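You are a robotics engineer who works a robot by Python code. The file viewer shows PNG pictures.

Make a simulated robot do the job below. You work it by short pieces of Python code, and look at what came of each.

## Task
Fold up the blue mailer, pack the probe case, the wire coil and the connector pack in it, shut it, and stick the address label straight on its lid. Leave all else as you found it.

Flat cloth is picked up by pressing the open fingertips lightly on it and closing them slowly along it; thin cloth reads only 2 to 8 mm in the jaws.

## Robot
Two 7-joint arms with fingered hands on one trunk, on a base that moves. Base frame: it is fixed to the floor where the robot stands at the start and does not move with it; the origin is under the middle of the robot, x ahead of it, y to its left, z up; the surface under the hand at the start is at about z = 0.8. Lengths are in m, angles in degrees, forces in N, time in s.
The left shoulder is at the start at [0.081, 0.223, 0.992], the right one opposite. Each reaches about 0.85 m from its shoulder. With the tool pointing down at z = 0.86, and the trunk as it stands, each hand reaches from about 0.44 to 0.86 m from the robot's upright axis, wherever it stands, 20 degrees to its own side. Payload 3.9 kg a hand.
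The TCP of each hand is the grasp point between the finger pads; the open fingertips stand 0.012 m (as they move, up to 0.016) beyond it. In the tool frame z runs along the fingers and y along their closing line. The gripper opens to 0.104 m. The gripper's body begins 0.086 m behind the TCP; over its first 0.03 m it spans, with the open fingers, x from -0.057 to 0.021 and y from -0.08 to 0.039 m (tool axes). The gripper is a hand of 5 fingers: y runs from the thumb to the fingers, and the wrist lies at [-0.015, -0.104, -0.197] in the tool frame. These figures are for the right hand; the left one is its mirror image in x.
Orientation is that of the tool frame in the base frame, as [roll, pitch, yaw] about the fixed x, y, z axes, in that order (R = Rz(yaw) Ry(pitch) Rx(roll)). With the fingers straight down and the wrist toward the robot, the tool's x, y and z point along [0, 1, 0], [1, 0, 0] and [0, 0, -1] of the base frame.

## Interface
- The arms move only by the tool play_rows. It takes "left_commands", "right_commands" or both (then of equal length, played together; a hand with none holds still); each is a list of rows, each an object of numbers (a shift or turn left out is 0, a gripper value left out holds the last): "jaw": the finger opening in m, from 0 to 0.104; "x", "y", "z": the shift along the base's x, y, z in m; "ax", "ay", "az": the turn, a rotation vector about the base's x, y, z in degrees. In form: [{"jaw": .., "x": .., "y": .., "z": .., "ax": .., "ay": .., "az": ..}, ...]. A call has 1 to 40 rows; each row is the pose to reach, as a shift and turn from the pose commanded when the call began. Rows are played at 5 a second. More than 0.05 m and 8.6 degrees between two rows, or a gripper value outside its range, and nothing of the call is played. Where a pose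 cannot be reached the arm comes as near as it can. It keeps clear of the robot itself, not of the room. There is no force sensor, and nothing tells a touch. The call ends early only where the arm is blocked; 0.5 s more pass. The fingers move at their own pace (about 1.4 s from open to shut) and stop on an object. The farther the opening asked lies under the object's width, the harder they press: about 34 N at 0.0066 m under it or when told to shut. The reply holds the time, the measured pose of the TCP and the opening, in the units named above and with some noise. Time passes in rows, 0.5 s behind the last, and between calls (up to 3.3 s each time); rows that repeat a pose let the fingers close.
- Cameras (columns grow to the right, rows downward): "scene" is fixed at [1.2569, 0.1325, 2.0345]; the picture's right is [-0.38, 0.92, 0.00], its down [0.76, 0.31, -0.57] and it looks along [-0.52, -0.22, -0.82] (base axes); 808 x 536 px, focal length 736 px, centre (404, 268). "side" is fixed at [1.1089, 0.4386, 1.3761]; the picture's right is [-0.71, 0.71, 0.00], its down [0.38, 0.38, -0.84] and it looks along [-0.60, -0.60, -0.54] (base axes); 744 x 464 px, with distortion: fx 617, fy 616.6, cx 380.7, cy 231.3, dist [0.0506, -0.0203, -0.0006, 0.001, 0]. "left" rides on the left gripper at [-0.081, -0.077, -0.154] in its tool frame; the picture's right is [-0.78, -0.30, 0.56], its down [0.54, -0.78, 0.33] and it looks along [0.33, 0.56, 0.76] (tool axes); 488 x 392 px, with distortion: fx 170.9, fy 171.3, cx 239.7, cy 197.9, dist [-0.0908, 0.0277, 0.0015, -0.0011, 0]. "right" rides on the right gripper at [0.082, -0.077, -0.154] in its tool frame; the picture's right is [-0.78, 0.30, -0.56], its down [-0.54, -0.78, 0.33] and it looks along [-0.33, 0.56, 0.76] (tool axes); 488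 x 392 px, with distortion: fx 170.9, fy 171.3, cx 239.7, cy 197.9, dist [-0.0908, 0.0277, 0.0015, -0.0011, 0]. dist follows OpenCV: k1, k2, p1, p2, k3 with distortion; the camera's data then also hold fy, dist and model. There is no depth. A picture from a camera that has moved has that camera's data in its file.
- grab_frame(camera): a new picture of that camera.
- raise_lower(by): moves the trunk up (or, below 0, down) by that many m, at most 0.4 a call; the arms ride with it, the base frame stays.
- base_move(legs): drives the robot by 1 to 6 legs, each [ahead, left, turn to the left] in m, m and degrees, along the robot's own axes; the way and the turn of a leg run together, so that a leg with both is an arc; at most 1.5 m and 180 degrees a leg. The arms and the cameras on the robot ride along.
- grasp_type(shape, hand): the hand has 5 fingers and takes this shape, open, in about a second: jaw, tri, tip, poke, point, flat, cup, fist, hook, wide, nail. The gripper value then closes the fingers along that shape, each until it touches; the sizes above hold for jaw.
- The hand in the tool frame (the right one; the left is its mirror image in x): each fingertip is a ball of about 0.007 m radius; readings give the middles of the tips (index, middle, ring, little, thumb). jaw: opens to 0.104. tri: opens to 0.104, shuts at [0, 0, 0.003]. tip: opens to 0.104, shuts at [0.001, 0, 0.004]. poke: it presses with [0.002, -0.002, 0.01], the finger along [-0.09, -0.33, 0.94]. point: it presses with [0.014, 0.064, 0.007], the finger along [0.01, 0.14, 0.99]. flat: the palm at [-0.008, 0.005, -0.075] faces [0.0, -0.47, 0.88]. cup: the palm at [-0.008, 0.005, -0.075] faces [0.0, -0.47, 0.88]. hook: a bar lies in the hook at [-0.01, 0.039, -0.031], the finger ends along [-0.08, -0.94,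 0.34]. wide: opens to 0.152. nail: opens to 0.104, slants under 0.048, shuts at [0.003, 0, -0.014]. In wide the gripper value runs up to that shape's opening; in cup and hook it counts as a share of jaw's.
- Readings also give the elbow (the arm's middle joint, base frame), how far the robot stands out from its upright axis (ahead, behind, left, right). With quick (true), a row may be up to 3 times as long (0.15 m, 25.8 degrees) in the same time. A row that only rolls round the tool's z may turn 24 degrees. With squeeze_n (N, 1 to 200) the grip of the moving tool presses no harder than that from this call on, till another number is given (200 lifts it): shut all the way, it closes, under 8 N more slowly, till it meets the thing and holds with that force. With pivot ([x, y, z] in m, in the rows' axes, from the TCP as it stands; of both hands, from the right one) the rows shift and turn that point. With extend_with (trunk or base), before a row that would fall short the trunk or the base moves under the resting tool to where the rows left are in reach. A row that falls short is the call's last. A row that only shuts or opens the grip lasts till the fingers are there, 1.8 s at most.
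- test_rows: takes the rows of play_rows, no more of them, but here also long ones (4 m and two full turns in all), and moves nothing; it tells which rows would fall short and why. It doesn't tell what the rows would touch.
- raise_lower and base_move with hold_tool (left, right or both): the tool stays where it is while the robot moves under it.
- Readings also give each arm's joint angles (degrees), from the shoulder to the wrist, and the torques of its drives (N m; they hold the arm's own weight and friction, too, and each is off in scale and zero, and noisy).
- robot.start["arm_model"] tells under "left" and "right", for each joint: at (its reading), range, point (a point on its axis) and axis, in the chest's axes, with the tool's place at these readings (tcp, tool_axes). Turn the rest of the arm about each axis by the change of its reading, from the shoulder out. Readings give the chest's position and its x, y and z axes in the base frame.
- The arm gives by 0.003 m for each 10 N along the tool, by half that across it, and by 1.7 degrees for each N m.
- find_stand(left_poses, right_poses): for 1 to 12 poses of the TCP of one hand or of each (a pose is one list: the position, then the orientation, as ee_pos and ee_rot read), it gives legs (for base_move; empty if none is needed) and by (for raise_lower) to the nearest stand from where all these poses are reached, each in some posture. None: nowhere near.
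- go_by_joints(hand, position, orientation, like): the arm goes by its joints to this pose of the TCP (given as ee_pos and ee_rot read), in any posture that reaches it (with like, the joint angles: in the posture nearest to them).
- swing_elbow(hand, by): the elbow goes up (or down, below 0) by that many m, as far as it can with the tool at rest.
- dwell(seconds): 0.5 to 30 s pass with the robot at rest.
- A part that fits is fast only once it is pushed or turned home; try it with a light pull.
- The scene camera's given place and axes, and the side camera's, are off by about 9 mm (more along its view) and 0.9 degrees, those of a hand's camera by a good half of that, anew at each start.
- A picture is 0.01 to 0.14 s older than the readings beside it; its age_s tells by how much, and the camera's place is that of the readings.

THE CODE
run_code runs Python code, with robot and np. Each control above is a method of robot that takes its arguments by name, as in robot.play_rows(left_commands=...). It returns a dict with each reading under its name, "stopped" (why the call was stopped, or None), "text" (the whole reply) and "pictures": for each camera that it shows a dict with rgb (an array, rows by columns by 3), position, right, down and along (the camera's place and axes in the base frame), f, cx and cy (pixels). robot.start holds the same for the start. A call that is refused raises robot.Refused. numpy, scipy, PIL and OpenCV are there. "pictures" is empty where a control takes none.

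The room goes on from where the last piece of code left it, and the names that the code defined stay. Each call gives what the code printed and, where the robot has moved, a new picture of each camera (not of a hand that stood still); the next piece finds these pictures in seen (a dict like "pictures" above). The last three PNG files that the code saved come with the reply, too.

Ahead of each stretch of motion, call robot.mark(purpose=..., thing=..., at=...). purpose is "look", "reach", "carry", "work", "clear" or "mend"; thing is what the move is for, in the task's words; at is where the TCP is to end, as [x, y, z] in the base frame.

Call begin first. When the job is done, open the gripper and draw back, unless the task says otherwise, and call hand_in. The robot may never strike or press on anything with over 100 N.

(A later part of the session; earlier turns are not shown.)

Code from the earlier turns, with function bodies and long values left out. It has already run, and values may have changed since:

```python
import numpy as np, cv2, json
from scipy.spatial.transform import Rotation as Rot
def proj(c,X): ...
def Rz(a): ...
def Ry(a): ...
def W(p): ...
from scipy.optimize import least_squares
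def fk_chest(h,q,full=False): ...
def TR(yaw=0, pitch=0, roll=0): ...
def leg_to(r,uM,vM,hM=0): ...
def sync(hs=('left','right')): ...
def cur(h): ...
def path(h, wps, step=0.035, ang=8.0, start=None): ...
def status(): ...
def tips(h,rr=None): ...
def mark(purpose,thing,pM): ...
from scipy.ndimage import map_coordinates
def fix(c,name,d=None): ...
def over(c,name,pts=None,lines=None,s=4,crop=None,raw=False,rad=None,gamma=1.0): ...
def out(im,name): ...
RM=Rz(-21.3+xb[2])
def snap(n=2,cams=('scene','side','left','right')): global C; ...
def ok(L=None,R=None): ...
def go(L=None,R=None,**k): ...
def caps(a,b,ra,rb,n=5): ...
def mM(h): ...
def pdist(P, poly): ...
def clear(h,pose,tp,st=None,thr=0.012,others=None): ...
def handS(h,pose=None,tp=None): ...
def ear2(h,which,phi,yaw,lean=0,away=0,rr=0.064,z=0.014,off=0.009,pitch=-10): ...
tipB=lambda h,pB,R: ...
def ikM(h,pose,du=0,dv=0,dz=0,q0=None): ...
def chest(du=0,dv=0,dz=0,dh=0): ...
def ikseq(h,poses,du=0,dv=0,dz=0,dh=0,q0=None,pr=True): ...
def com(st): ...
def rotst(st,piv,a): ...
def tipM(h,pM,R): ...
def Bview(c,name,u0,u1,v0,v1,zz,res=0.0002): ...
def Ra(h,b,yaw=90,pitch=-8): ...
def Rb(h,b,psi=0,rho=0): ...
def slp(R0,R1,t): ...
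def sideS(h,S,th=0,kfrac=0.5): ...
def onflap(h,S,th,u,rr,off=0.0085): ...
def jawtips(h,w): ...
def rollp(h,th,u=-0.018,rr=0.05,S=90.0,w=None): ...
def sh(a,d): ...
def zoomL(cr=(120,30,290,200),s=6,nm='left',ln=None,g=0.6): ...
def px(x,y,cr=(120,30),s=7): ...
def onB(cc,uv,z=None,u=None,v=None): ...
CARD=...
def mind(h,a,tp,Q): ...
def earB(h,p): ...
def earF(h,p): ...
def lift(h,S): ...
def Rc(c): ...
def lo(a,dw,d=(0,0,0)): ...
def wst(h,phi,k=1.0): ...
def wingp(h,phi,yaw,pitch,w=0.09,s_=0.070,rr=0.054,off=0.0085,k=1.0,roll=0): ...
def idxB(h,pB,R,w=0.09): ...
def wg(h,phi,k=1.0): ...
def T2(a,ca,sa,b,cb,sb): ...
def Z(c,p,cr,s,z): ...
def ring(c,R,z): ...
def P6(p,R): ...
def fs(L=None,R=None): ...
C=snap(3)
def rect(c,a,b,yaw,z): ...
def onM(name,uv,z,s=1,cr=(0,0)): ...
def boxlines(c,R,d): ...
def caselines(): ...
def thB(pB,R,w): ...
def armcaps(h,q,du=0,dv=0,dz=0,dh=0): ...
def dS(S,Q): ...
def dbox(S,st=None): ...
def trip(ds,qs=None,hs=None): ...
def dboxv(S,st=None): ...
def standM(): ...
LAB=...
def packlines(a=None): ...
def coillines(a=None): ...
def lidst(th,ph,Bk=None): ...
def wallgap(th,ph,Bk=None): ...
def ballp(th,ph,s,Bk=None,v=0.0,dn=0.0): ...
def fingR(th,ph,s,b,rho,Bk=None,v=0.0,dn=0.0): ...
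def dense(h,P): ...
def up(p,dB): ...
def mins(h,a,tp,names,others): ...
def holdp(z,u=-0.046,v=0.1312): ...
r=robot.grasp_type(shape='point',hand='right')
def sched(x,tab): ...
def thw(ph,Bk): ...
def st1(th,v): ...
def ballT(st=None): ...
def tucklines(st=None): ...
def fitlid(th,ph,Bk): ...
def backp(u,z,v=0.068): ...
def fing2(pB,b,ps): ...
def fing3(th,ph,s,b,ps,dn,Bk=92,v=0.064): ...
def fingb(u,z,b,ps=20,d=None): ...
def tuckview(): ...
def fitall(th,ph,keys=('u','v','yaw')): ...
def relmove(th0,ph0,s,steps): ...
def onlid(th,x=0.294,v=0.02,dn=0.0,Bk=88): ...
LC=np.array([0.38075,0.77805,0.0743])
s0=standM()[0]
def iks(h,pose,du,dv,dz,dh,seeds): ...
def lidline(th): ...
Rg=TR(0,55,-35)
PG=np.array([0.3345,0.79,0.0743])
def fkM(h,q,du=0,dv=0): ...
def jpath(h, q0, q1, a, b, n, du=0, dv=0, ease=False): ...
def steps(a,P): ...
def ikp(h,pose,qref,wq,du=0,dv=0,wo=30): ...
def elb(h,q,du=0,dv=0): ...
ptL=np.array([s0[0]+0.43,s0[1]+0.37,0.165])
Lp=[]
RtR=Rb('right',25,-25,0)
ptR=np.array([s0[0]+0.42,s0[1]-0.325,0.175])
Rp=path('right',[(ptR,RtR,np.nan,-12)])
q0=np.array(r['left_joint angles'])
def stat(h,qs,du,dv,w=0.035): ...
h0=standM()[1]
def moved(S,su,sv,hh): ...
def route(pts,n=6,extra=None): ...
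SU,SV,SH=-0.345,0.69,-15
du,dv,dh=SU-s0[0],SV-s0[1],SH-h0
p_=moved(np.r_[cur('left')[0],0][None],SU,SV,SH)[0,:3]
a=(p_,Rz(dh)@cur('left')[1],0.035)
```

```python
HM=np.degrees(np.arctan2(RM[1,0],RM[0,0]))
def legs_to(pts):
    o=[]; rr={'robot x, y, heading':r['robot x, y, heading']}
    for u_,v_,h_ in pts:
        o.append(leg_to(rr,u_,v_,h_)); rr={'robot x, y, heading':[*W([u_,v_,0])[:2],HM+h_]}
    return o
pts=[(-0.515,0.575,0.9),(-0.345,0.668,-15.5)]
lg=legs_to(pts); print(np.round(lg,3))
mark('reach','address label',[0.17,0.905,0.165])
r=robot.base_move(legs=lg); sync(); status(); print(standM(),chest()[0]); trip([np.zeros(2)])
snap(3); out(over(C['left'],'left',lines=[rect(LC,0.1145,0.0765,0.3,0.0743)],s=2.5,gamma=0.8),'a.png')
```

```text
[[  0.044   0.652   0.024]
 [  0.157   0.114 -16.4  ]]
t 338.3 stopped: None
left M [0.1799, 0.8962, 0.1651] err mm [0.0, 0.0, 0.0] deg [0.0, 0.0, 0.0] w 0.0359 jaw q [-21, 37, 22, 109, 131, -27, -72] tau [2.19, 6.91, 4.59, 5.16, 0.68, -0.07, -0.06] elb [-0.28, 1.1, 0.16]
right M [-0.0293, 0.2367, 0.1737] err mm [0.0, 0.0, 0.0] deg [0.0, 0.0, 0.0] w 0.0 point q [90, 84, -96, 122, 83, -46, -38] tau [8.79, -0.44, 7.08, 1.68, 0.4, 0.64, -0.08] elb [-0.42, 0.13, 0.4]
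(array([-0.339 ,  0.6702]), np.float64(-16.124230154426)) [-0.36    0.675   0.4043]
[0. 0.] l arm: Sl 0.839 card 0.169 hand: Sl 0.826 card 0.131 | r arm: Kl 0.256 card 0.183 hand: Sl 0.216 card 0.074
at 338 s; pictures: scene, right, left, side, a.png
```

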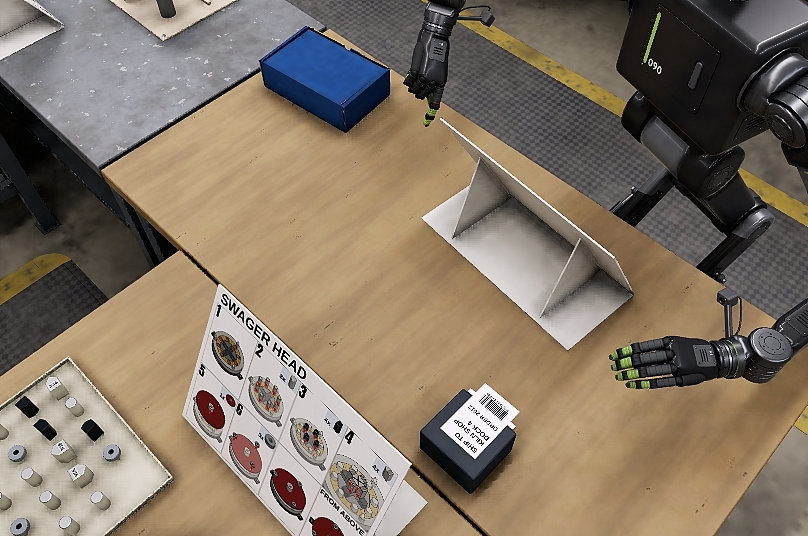

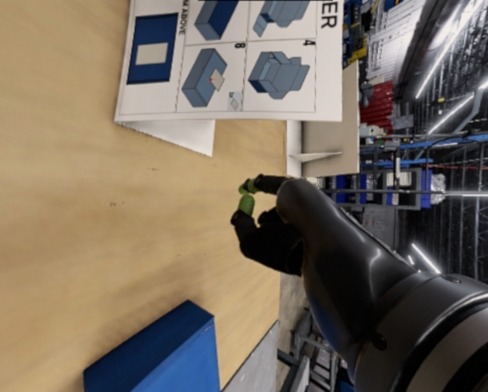

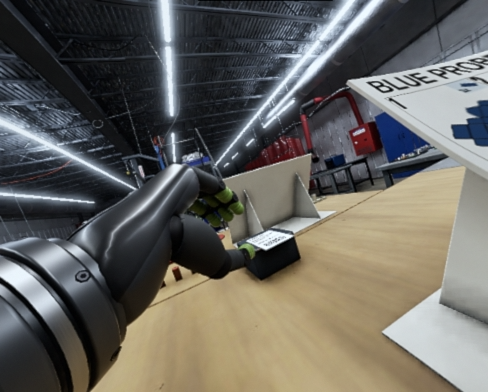

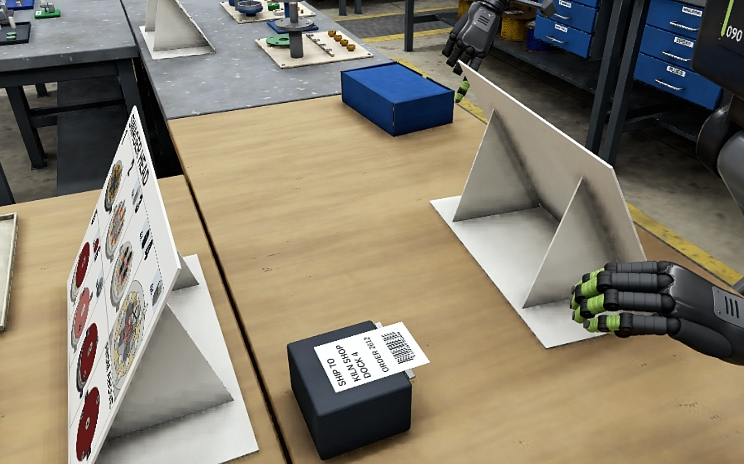

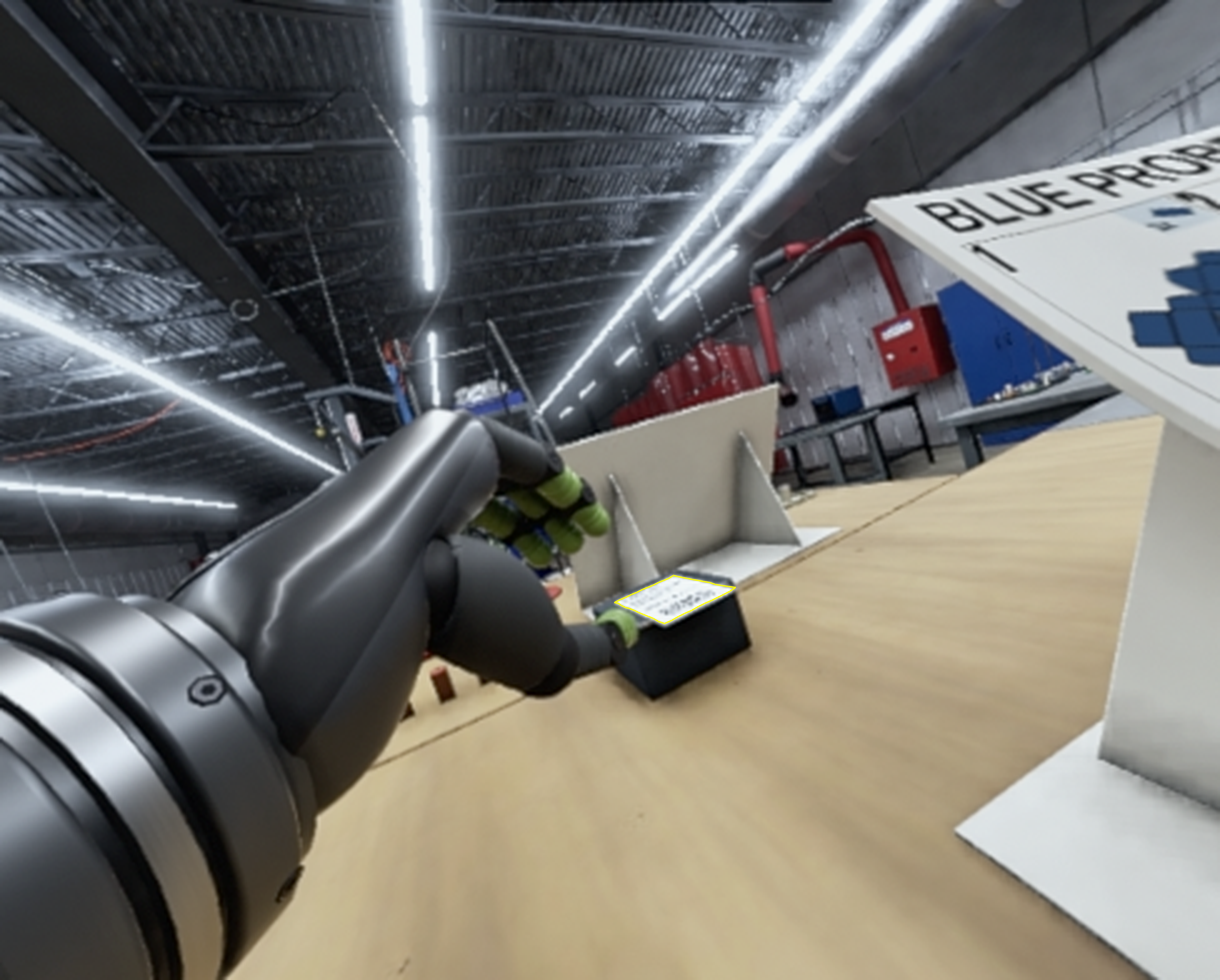

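```python
Rg=TR(-36,62,0); PG=np.array([0.3372,0.779,0.0763]); fw=np.array([np.cos(np.radians(36)),-np.sin(np.radians(36)),0])
pre=PG-0.036*fw
Lp=path('left',[(np.array([0.245,0.862,0.115]),slp(cur('left')[1],Rg,0.55),0.033,-3),(np.array([0.285,0.822,0.084]),slp(cur('left')[1],Rg,0.9),0.032,-2),(pre,Rg,0.032,-2)])
full=Lp+path('left',[(PG,Rg,0.032,-2)],start=Lp[-1])
o=ikseq('left',full,pr=False)
for a,q in zip(full,o):
    H=handS('left',a,jawtips('left',0.032)); A=armcaps('left',q[:7])
    print(a[0].round(3),q[:7].round().astype(int),elb('left',q[:7]).round(2),'card h %.3f a %.3f disp %.3f table h %.3f a %.3f'%(dS(H,CARD),dS(A,CARD),dS(H,LAB),(H[:,2]-H[:,3]).min(),(A[:,2]-A[:,3]).min()))
print(ok(full))
```

```text
[0.202 0.885 0.148] [-15  35  18 104 129 -28 -76] [-0.26  1.08  0.14] card h 0.110 a 0.159 disp 0.144 table h 0.116 a 0.088
[0.223 0.873 0.132] [ -9  32  15  99 127 -29 -81] [-0.24  1.06  0.13] card h 0.094 a 0.153 disp 0.115 table h 0.097 a 0.074
[0.245 0.862 0.115] [ -4  28  13  93 126 -31 -87] [-0.22  1.03  0.12] card h 0.087 a 0.152 disp 0.086 table h 0.079 a 0.062
[0.265 0.842 0.1  ] [  1  24  12  88 124 -32 -93] [-0.21  1.01  0.11] card h 0.081 a 0.137 disp 0.056 table h 0.061 a 0.052
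[0.285 0.822 0.084] [   5   20   11   82  123  -33 -100] [-0.19  0.98  0.1 ] card h 0.088 a 0.114 disp 0.027 table h 0.044 a 0.041
[0.297 0.811 0.08 ] [   8   19   10   80  123  -34 -102] [-0.18  0.97  0.1 ] card h 0.094 a 0.102 disp 0.017 table h 0.039 a 0.036
[0.308 0.8   0.076] [  11   17   10   76  123  -34 -105] [-0.17  0.96  0.1 ] card h 0.103 a 0.092 disp 0.012 table h 0.035 a 0.032
[0.323 0.79  0.076] [  14   17    9   73  122  -34 -106] [-0.15  0.95  0.1 ] card h 0.113 a 0.082 disp 0.012 table h 0.035 a 0.032
[0.337 0.779 0.076] [  17   16    8   70  122  -34 -107] [-0.14  0.94  0.11] card h 0.125 a 0.072 disp 0.009 table h 0.035 a 0.032
True
at 338 s; pictures: scene, side
```

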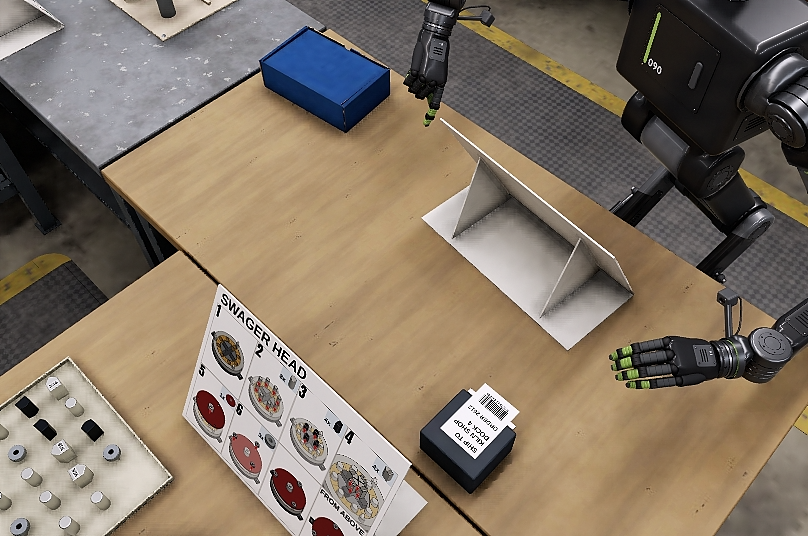

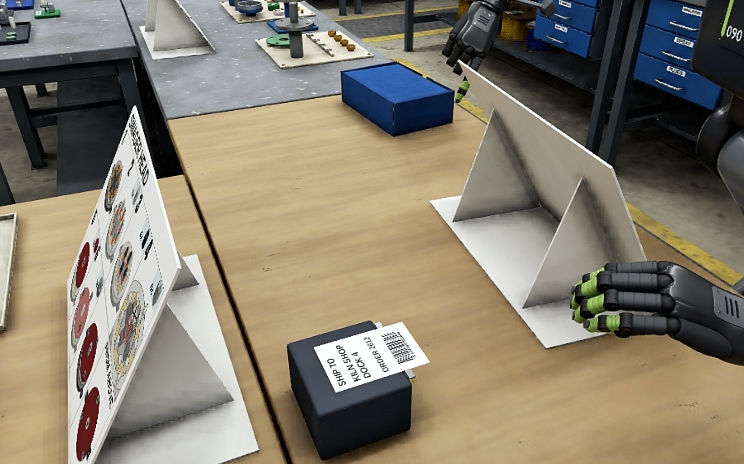

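```python
mark('reach','address label',PG)
go(Lp); trip([np.zeros(2)]); print(tips('left').round(4))
snap(3)
LL=[rect(LC,0.1145,0.0765,0.3,0.0743)]
out(over(C['left'],'left',lines=LL,pts=tips('left'),rad=0.007,s=6,crop=(170,150,350,320),gamma=0.8),'a.png')
out(over(C['side'],'side',lines=LL,pts=tips('left'),rad=0.007,s=4,crop=(280,250,560,464),gamma=0.8),'b.png')
```

```text
t 340.9 stopped: None
left M [0.3101, 0.8014, 0.078] err mm [2.1, 1.2, 1.7] deg [-0.0, 0.1, -0.3] w 0.0342 jaw q [10, 18, 10, 77, 122, -34, -104] tau [8.12, 5.18, 1.4, 6.34, 0.71, -0.32, 0.04] elb [-0.16, 0.96, 0.1]
right M [-0.0299, 0.2357, 0.1729] err mm [-0.6, -1.0, -0.8] deg [0.1, -0.1, 0.0] w 0.0 point q [90, 84, -96, 122, 83, -47, -38] tau [8.4, -1.48, 6.93, 1.26, 0.4, 0.81, -0.14] elb [-0.42, 0.12, 0.4]
[0. 0.] l arm: Sl 0.809 card 0.092 hand: Sl 0.753 card 0.104 | r arm: Kl 0.255 card 0.183 hand: Sl 0.214 card 0.075
[[0.318  0.7869 0.0973]
 [0.3285 0.802  0.0962]
 [0.3351 0.817  0.0995]
 [0.3363 0.8343 0.1063]
 [0.3028 0.8065 0.0548]]
at 341 s; pictures: scene, left, side, a.png, b.png
```

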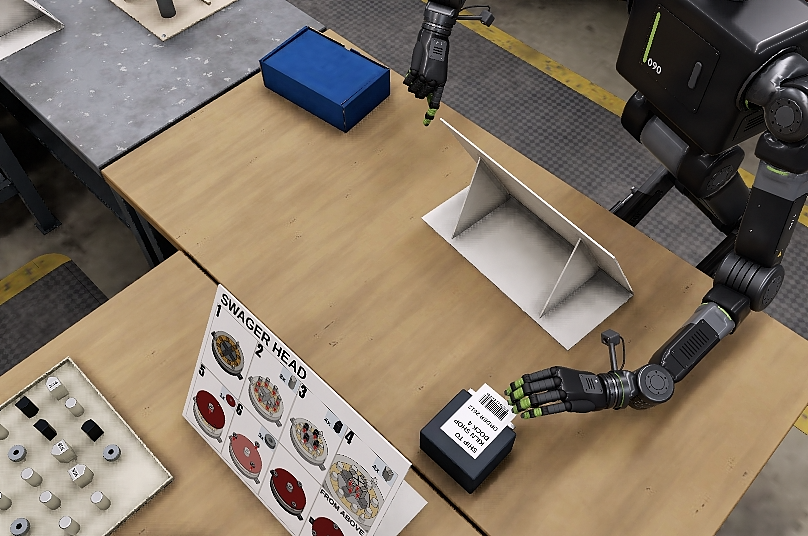

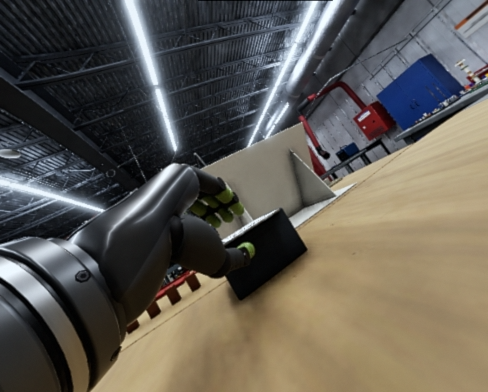

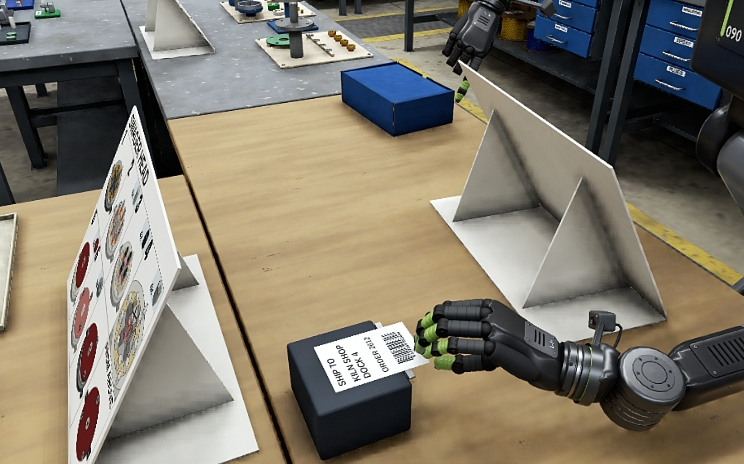

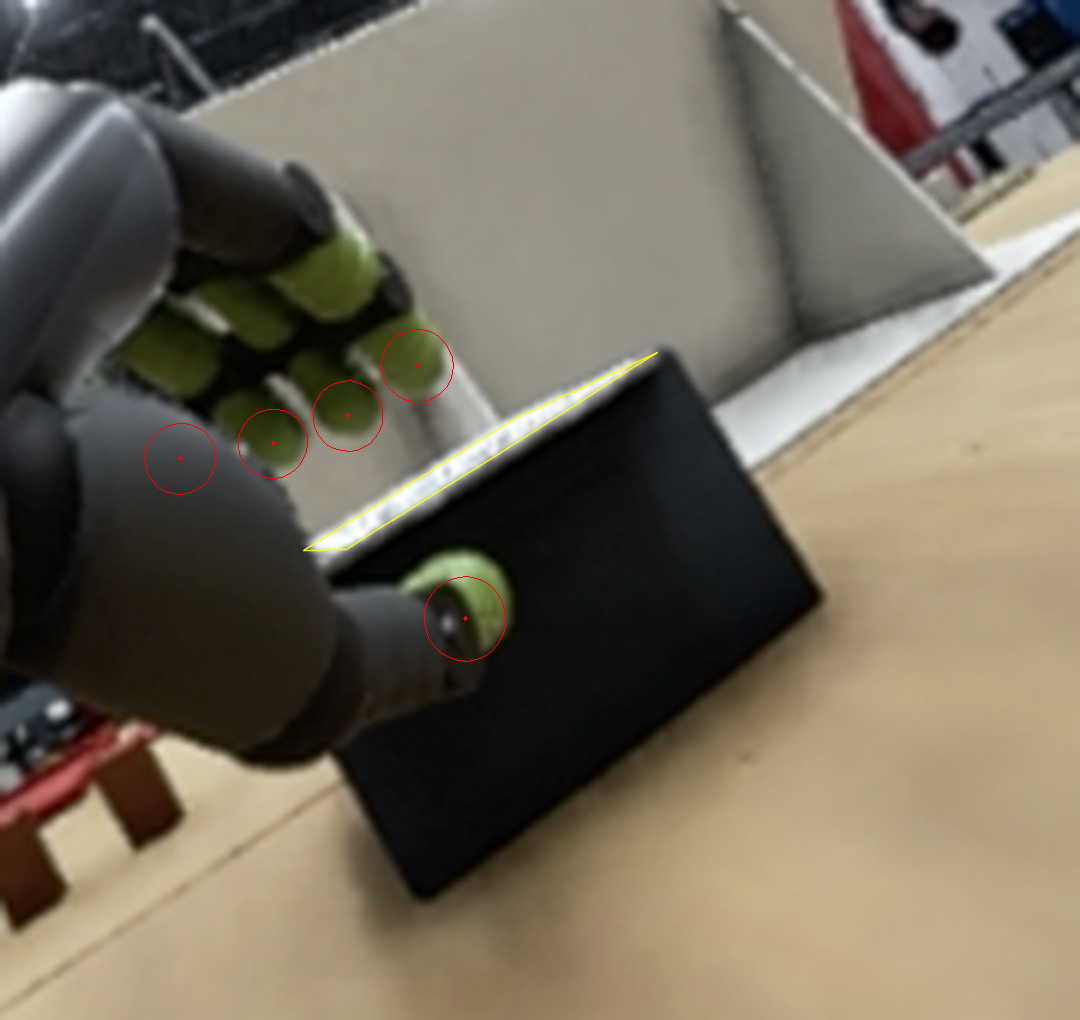

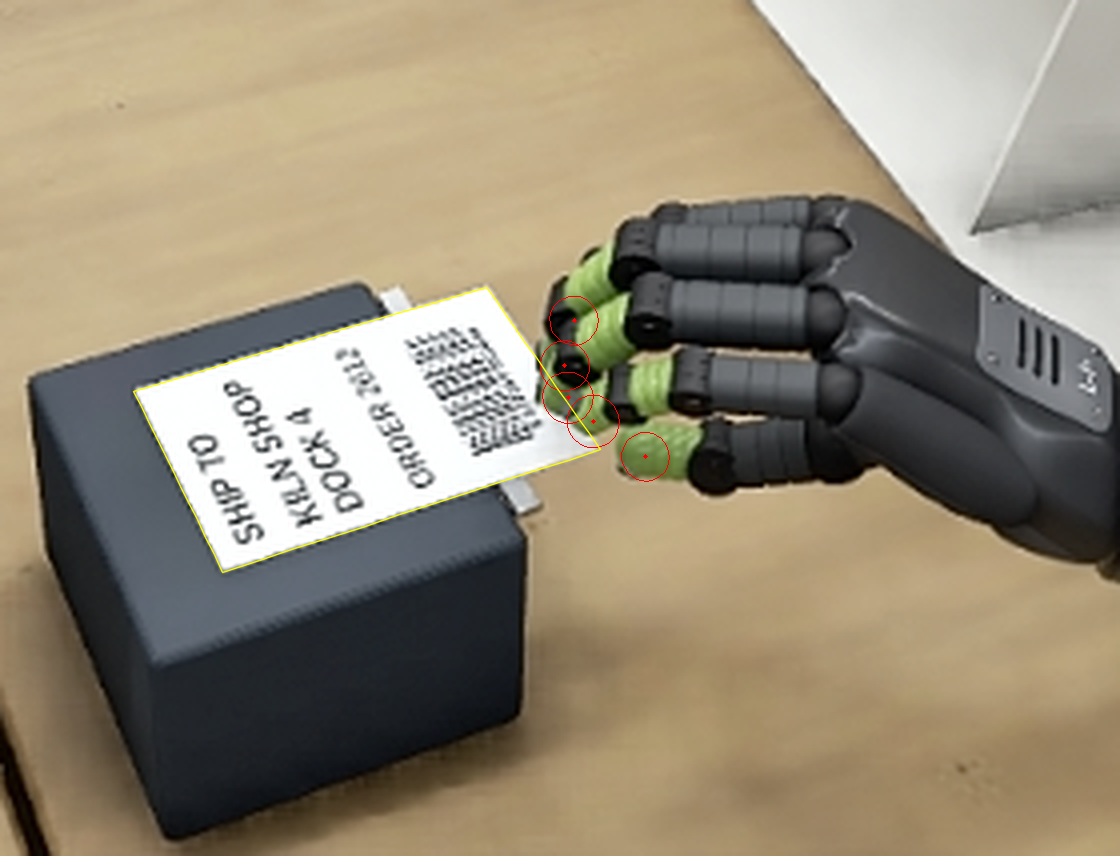

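```python
pc_=PG-[0.0015,0.0005,0.0008]
Lp=path('left',[(pre*0.4+pc_*0.6,Rg,0.029,-1),(pc_,Rg,0.026,-2),(pc_,Rg,0.0,-1)])
go(Lp,squeeze_n=7.5); print(tips('left').round(4)); print(r['left_fingertips'])
snap(3)
out(over(C['left'],'left',lines=LL,pts=tips('left'),rad=0.007,s=6,crop=(170,150,350,320),gamma=0.8),'a.png')
out(over(C['side'],'side',lines=LL,s=4,crop=(280,250,560,464),gamma=0.8),'b.png')
```

```text
t 343.3 stopped: None
left M [0.3374, 0.7796, 0.0767] err mm [1.7, 1.1, 1.2] deg [-0.0, 0.1, -0.3] w 0.0 jaw q [17, 16, 9, 70, 121, -35, -106] tau [8.77, 3.42, 1.09, 5.78, 0.49, -0.24, -0.03] elb [-0.14, 0.93, 0.11]
right M [-0.0298, 0.2356, 0.1729] err mm [-0.5, -1.1, -0.8] deg [0.1, -0.1, 0.0] w 0.0 point q [90, 84, -96, 122, 83, -47, -38] tau [9.11, -1.32, 7.2, 1.14, 0.41, 0.8, -0.16] elb [-0.42, 0.12, 0.4]
[[0.3378 0.7718 0.0776]
 [0.3482 0.7853 0.0794]
 [0.3548 0.7998 0.0799]
 [0.356  0.8181 0.0876]
 [0.3335 0.7819 0.0643]]
[[-0.0061, 0.0031, 0.0039], [0.011, 0.0049, 0.0034], [0.0265, 0.0038, 0.0003], [0.042, 0.006, -0.0121], [-0.0005, -0.0131, 0.0019]]
at 343 s; pictures: scene, left, side, a.png, b.png
```

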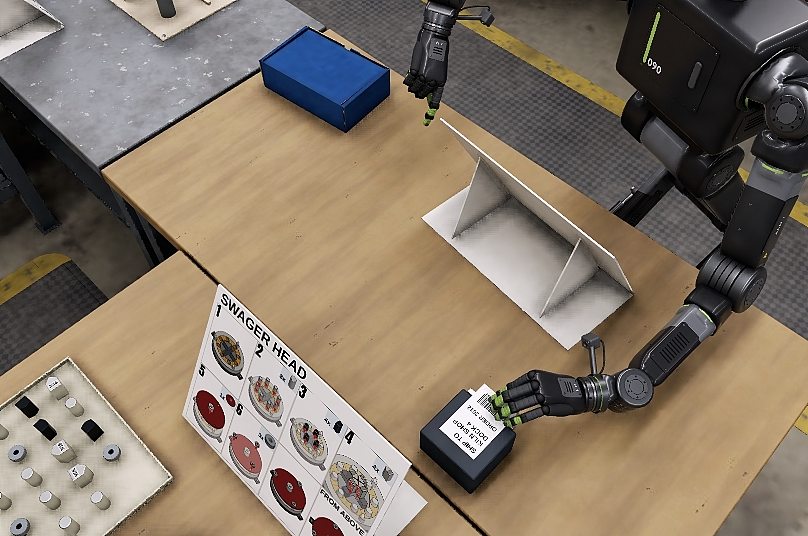

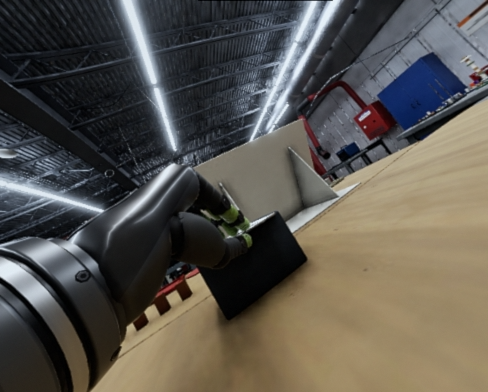

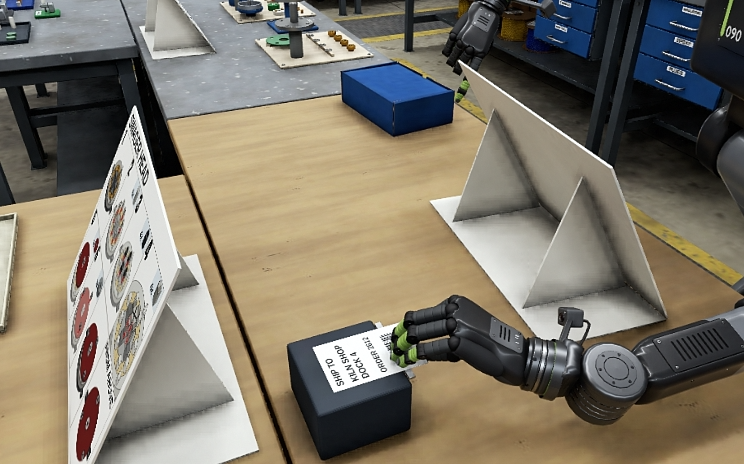

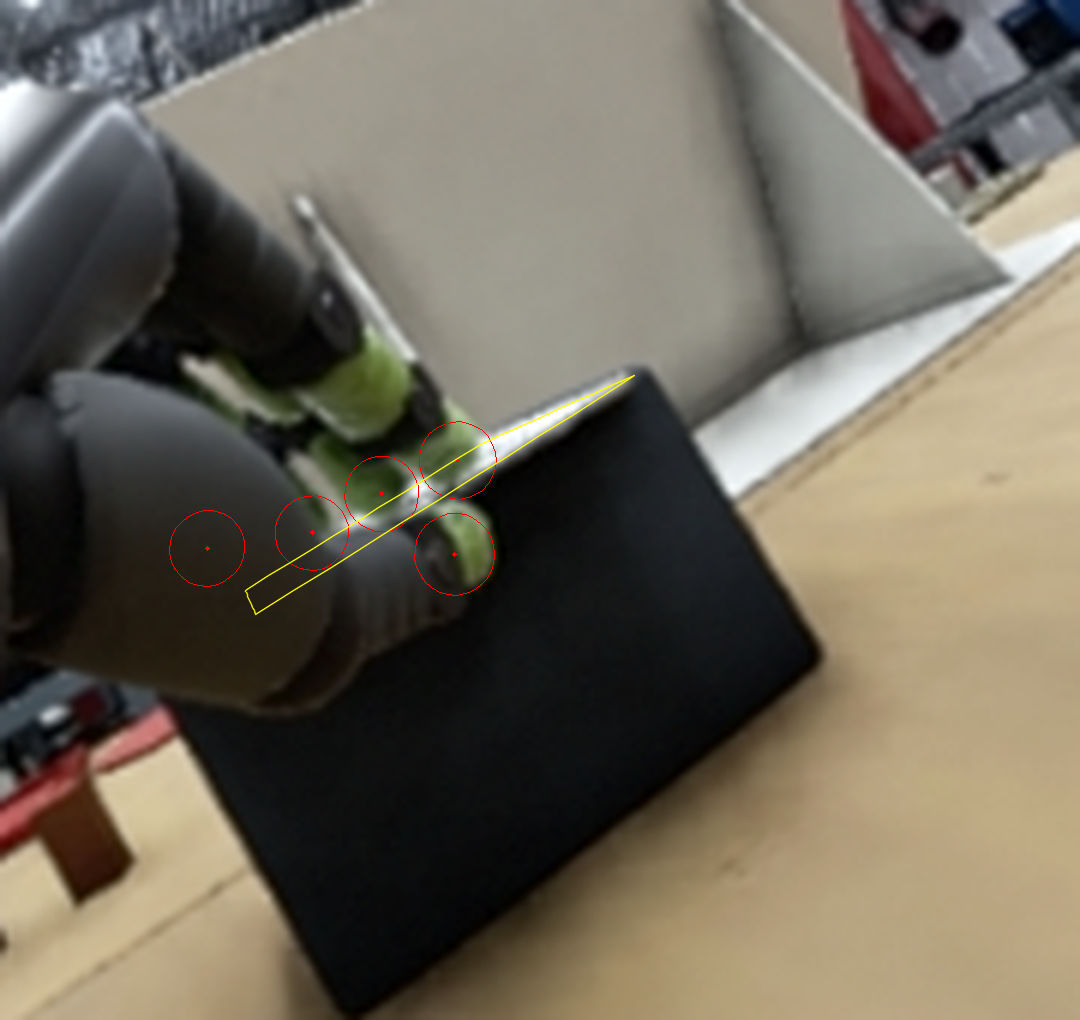

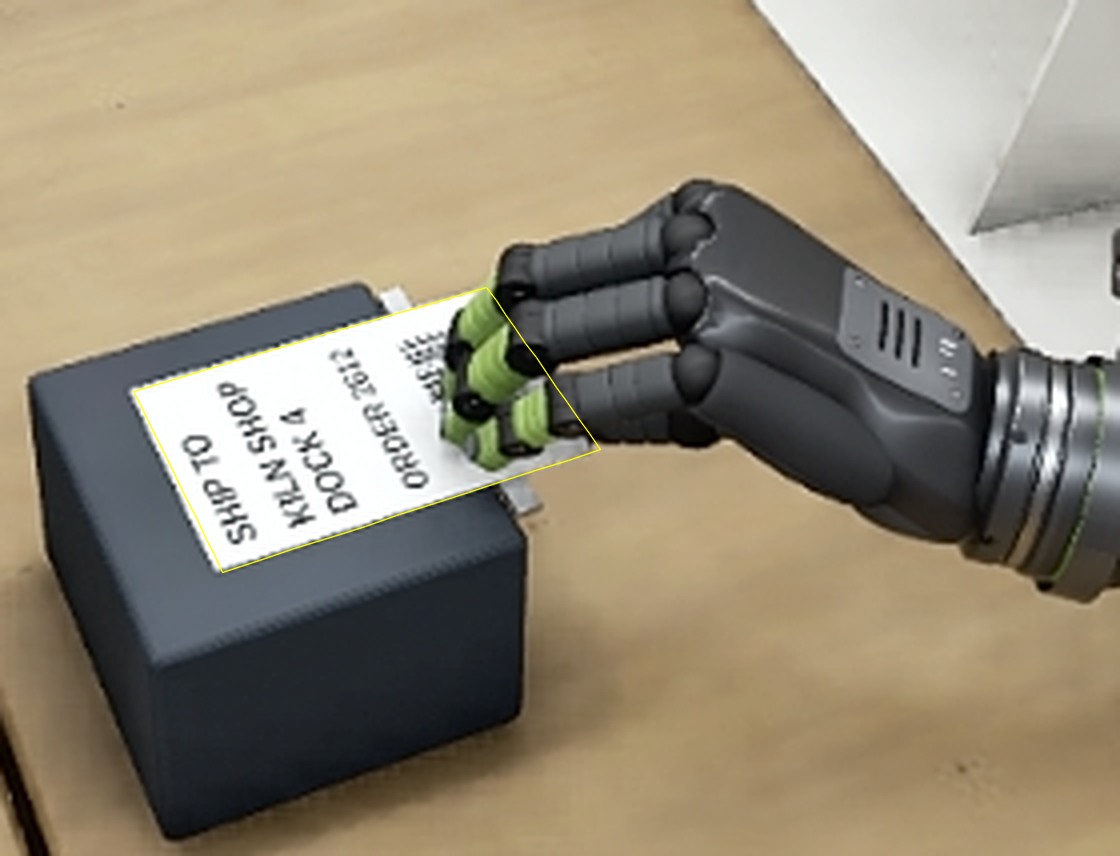

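```python
p0=cur('left')[0]
Lp=path('left',[(p0+[-0.003,0.001,0.008],TR(-36,63,0),0.0,-2),(p0+[-0.012,0.005,0.03],TR(-36,67,0),0.0,-2),(p0+[-0.035,0.018,0.07],TR(-36,72,0),0.0,-3)])
o=ikseq('left',Lp,pr=False)
for a,q in zip(Lp,o):
    H=handS('left',a); A=armcaps('left',q[:7])
    print(a[0].round(3),q[:7].round().astype(int),elb('left',q[:7]).round(2),'card h %.3f a %.3f table h %.3f a %.3f'%(dS(H,CARD),dS(A,CARD),(H[:,2]-H[:,3]).min(),(A[:,2]-A[:,3]).min()))
mark('carry','address label',Lp[-1][0])
go(Lp); print(r['left_fingertips'])
snap(3)
out(over(C['left'],'left',s=5,crop=(150,130,380,320),gamma=0.8),'a.png')
out(over(C['side'],'side',lines=LL,s=4,crop=(280,230,580,464),gamma=0.8),'b.png')
```

```text
[0.334 0.779 0.08 ] [  16   15    9   71  121  -34 -106] [-0.14  0.93  0.1 ] card h 0.121 a 0.071 table h 0.036 a 0.033
[0.333 0.78  0.084] [  16   15    9   72  121  -34 -106] [-0.14  0.94  0.1 ] card h 0.119 a 0.072 table h 0.038 a 0.035
[0.328 0.782 0.095] [  15   15   10   74  122  -35 -107] [-0.15  0.93  0.1 ] card h 0.113 a 0.072 table h 0.041 a 0.038
[0.324 0.784 0.106] [  14   14   11   75  123  -36 -108] [-0.15  0.93  0.1 ] card h 0.107 a 0.072 table h 0.045 a 0.041
[0.316 0.788 0.119] [  13   14   12   78  124  -36 -107] [-0.16  0.94  0.1 ] card h 0.097 a 0.076 table h 0.052 a 0.042
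[0.308 0.792 0.132] [  11   14   13   81  125  -36 -106] [-0.16  0.94  0.1 ] card h 0.087 a 0.079 table h 0.059 a 0.040
[0.301 0.797 0.146] [  10   14   14   84  125  -36 -106] [-0.17  0.94  0.09] card h 0.078 a 0.081 table h 0.065 a 0.039
t 345.8 stopped: None
left M [0.3007, 0.7975, 0.1469] err mm [0.0, 1.0, 1.4] deg [0.1, 0.1, -0.0] w 0.0 jaw q [10, 14, 14, 84, 126, -36, -106] tau [7.9, 3.84, 1.0, 6.37, 0.67, -0.34, -0.05] elb [-0.17, 0.94, 0.1]
right M [-0.0299, 0.2358, 0.173] err mm [-0.6, -0.9, -0.7] deg [0.1, -0.1, 0.0] w 0.0 point q [90, 84, -96, 122, 83, -46, -38] tau [8.51, -1.0, 7.5, 1.37, 0.4, 0.78, -0.06] elb [-0.42, 0.13, 0.4]
[[-0.0073, 0.0011, 0.0025], [0.0112, 0.0047, 0.0031], [0.0265, 0.0022, 0.0], [0.0419, 0.0019, -0.012], [0.0, -0.0099, 0.0027]]
at 346 s; pictures: scene, left, side, a.png, b.png
```

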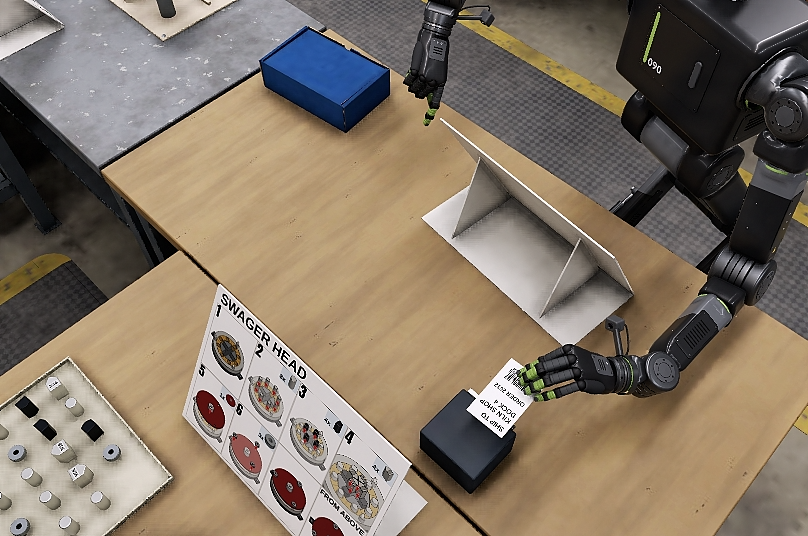

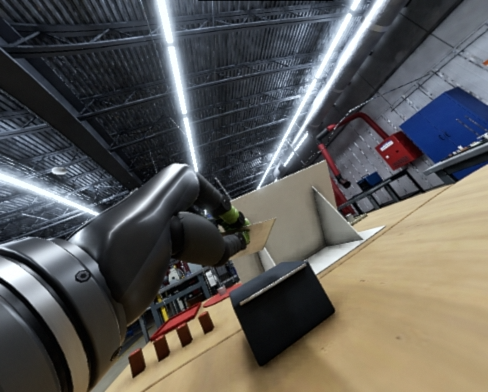

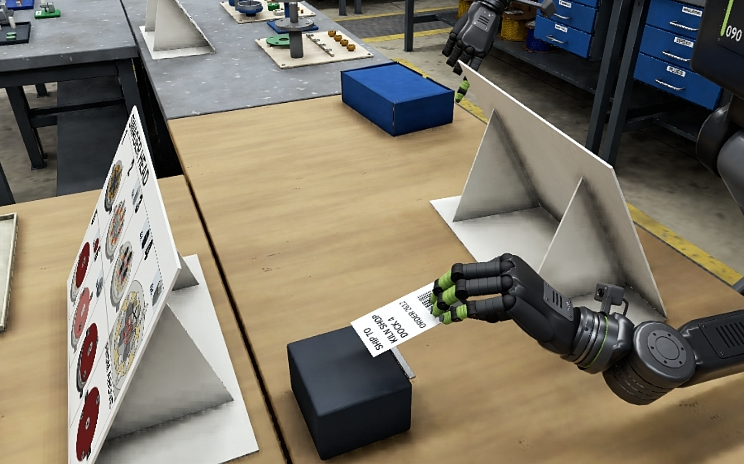

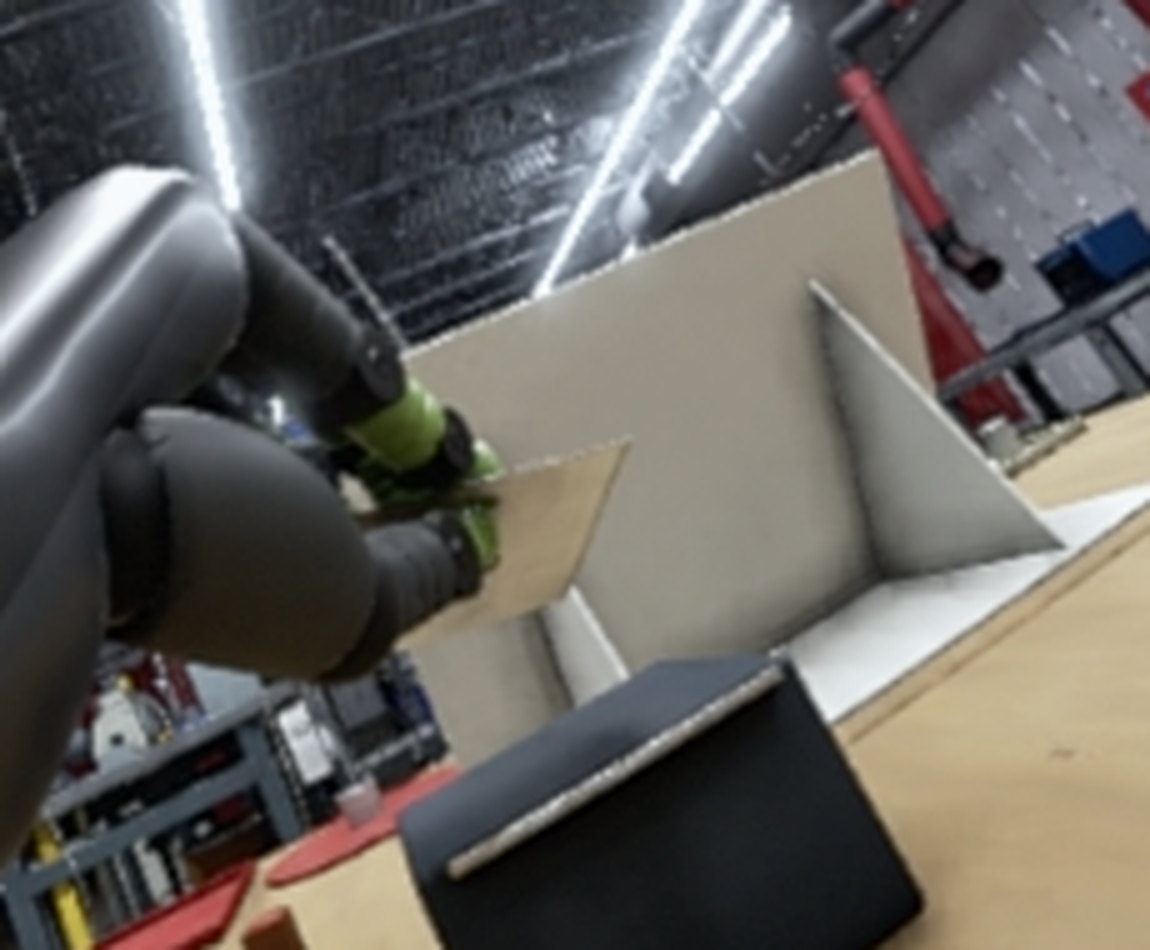

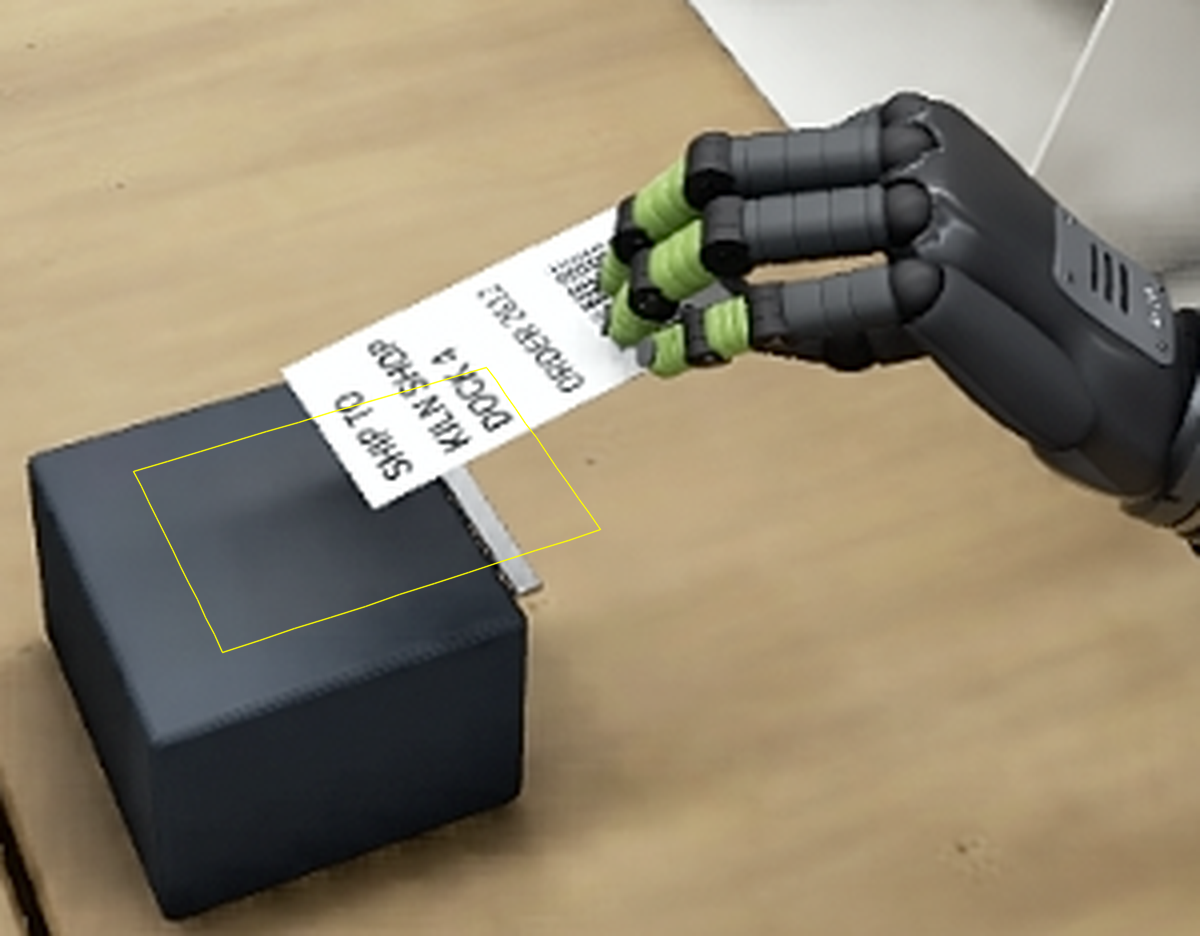

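```python
LA,LB_=0.1145,0.0765
LCOR=np.array([[LA,-LB_,0],[LA,LB_,0],[-LA,LB_,0],[-LA,-LB_,0]])/2  # far right, far left, near left, near right
def labpts(c,R): return LCOR@R.T+c
def lablines(c,R): P=labpts(c,R); return [np.vstack([P,P[:1]])]
def uvof(x,y,s,cr): return np.array([(x+.5)/s-.5+cr[0],(y+.5)/s-.5+cr[1]])
def labfit(obs,c0,R0_):
    def f(x):
        P=W(labpts(c0+x[:3],Rot.from_rotvec(x[3:]).as_matrix()@R0_)); return np.concatenate([proj(fix(C[k],k),P[i])[0]-uv for k,i,uv in obs])
    s=least_squares(f,np.zeros(6),x_scale=[.001]*3+[.01]*3); print('res',s.fun.round(1)); return c0+s.x[:3],Rot.from_rotvec(s.x[3:]).as_matrix()@R0_
obs=[('side',0,uvof(283,369,4,(280,230))),('side',1,uvof(376,509,4,(280,230))),('left',3,uvof(633,438,5,(150,130))),('left',0,uvof(575,585,5,(150,130))),('scene',0,np.array([466.5,409.5])),('scene',1,np.array([502,437.5])),('scene',3,np.array([511.5,358.5]))]
c1,R1=labfit(obs,np.array([0.345,0.797,0.13]),Ry(15))
print(c1.round(4),Rot.from_matrix(R1).as_euler('xyz',degrees=True).round(1))
def labedge(c0,R0_,cams,rngs=(3,2,1.5),hand='left',pr=True,dof=range(6)):
    # edge fit of the white label; samples hidden by the hands are dropped
    c,R=c0,R0_; t=np.linspace(0.06,0.94,24)[:,None]
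    E=np.vstack([LCOR[i]*(1-t)+LCOR[(i+1)%4]*t for i in range(4)]); N=np.repeat(np.array([[1,0,0],[0,1,0],[-1,0,0],[0,-1,0.]]),24,0); T=np.cross([0,0,1.],N)
    for rng in rngs:
        O_={}
        for k in cams:
            cc=fix(C[k],k); uv=proj(cc,W(E@R.T+c)); tt=proj(cc,W((E+T*1e-3)@R.T+c))-uv; tt/=np.linalg.norm(tt,axis=1,keepdims=True); n=np.c_[-tt[:,1],tt[:,0]]
            n*=np.sign(((proj(cc,W((E+N*1e-3)@R.T+c))-uv)*n).sum(1))[:,None]
            mn=cc['rgb'].astype(float).min(2); s=np.arange(-rng-1.5,rng+1.51,0.25); o=[]
            for i in range(len(uv)):
                q=uv[i]+s[:,None]*n[i]; b=map_coordinates(mn,[q[:,1],q[:,0]],order=1,mode='nearest'); j=np.argmax(b[:-12]-b[12:])
                if b[j]<190 or b[j]-b[j+12]<50: continue
                out_=map_coordinates(cc['rgb'][...,1].astype(float)-cc['rgb'][...,0],[q[j+12:j+13,1],q[j+12:j+13,0]],order=1)[0]
                sg=b[j:j+13]; mid=(sg[0]+sg[-1])/2; m=np.where((sg[:-1]>=mid)&(sg[1:]<mid))[0][0]; ss=s[j+m]+0.25*(sg[m]-mid)/(sg[m]-sg[m+1]); o.append([i,*(uv[i]+ss*n[i]),*n[i]])
            if o: O_[k]=np.array(o)
        dof=list(dof)
        def mk(y):
            x=np.zeros(6); x[dof]=y; return c+R@x[:3]*1e-3,R@Rot.from_rotvec(np.radians(x[3:])).as_matrix()
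        def f(y):
            c_,R_=mk(y); P=W(E@R_.T+c_); return np.r_[np.concatenate([((proj(fix(C[k],k),P[o[:,0].astype(int)])-o[:,1:3])*o[:,3:5]).sum(1) for k,o in O_.items()]),y*0.02]
        s_=least_squares(f,np.zeros(len(dof)),loss='cauchy',f_scale=0.5); c,R=mk(s_.x)
    if pr: print({k:np.bincount(o[:,0].astype(int)//24,minlength=4).tolist() for k,o in O_.items()},'med',np.median(abs(s_.fun)).round(2),c.round(4),Rot.from_matrix(R).as_euler('xyz',degrees=True).round(1))
    return c,R
c2,R2=labedge(c1,R1,('scene','side'))
pL,RL=mM('left'); LH=(RL.T@(c2-pL),RL.T@R2); print(LH[0].round(4)); print(LH[1].round(3)); print('corners in tool',(LCOR@LH[1].T+LH[0]).round(4))
print('tips in label',((tips('left')-c2)@R2).round(4))
out(over(C['left'],'left',lines=lablines(c2,R2),s=5,crop=(150,130,380,320),gamma=0.8),'a.png')
out(np.hstack([over(C['side'],'side',lines=lablines(c2,R2),s=5,crop=(340,250,480,380),gamma=0.8),over(C['scene'],'scene',lines=lablines(c2,R2),s=5,crop=(450,330,570,460),gamma=0.8)]),'b.png')
```

```text
res [-0.3 -0.4 -0.3  0.2  0.2  0.2 -1.8  1.8 -0.3 -1.1 -0.4 -0.2  0.4 -1.1]
[0.3428 0.7964 0.1333] [ 9.8 12.4  0.1]
{'scene': [24, 17, 8, 23], 'side': [24, 17, 0, 24]} med 0.13 [0.3439 0.7959 0.1342] [10.8 13.   0.8]
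[ 0.0241 -0.0009  0.038 ]
[[ 0.584  0.811 -0.017]
 [ 0.028  0.001  1.   ]
 [ 0.811 -0.584 -0.022]]
corners in tool [[ 0.0265  0.0006  0.1068]
 [ 0.0886  0.0007  0.0621]
 [ 0.0217 -0.0025 -0.0308]
 [-0.0404 -0.0026  0.0139]]
tips in label [[-0.0471 -0.0048  0.0033]
 [-0.0357  0.0099  0.0066]
 [-0.0293  0.0241  0.0039]
 [-0.0301  0.0436  0.0036]
 [-0.0429  0.001  -0.0078]]
at 346 s; pictures: a.png, b.png
```

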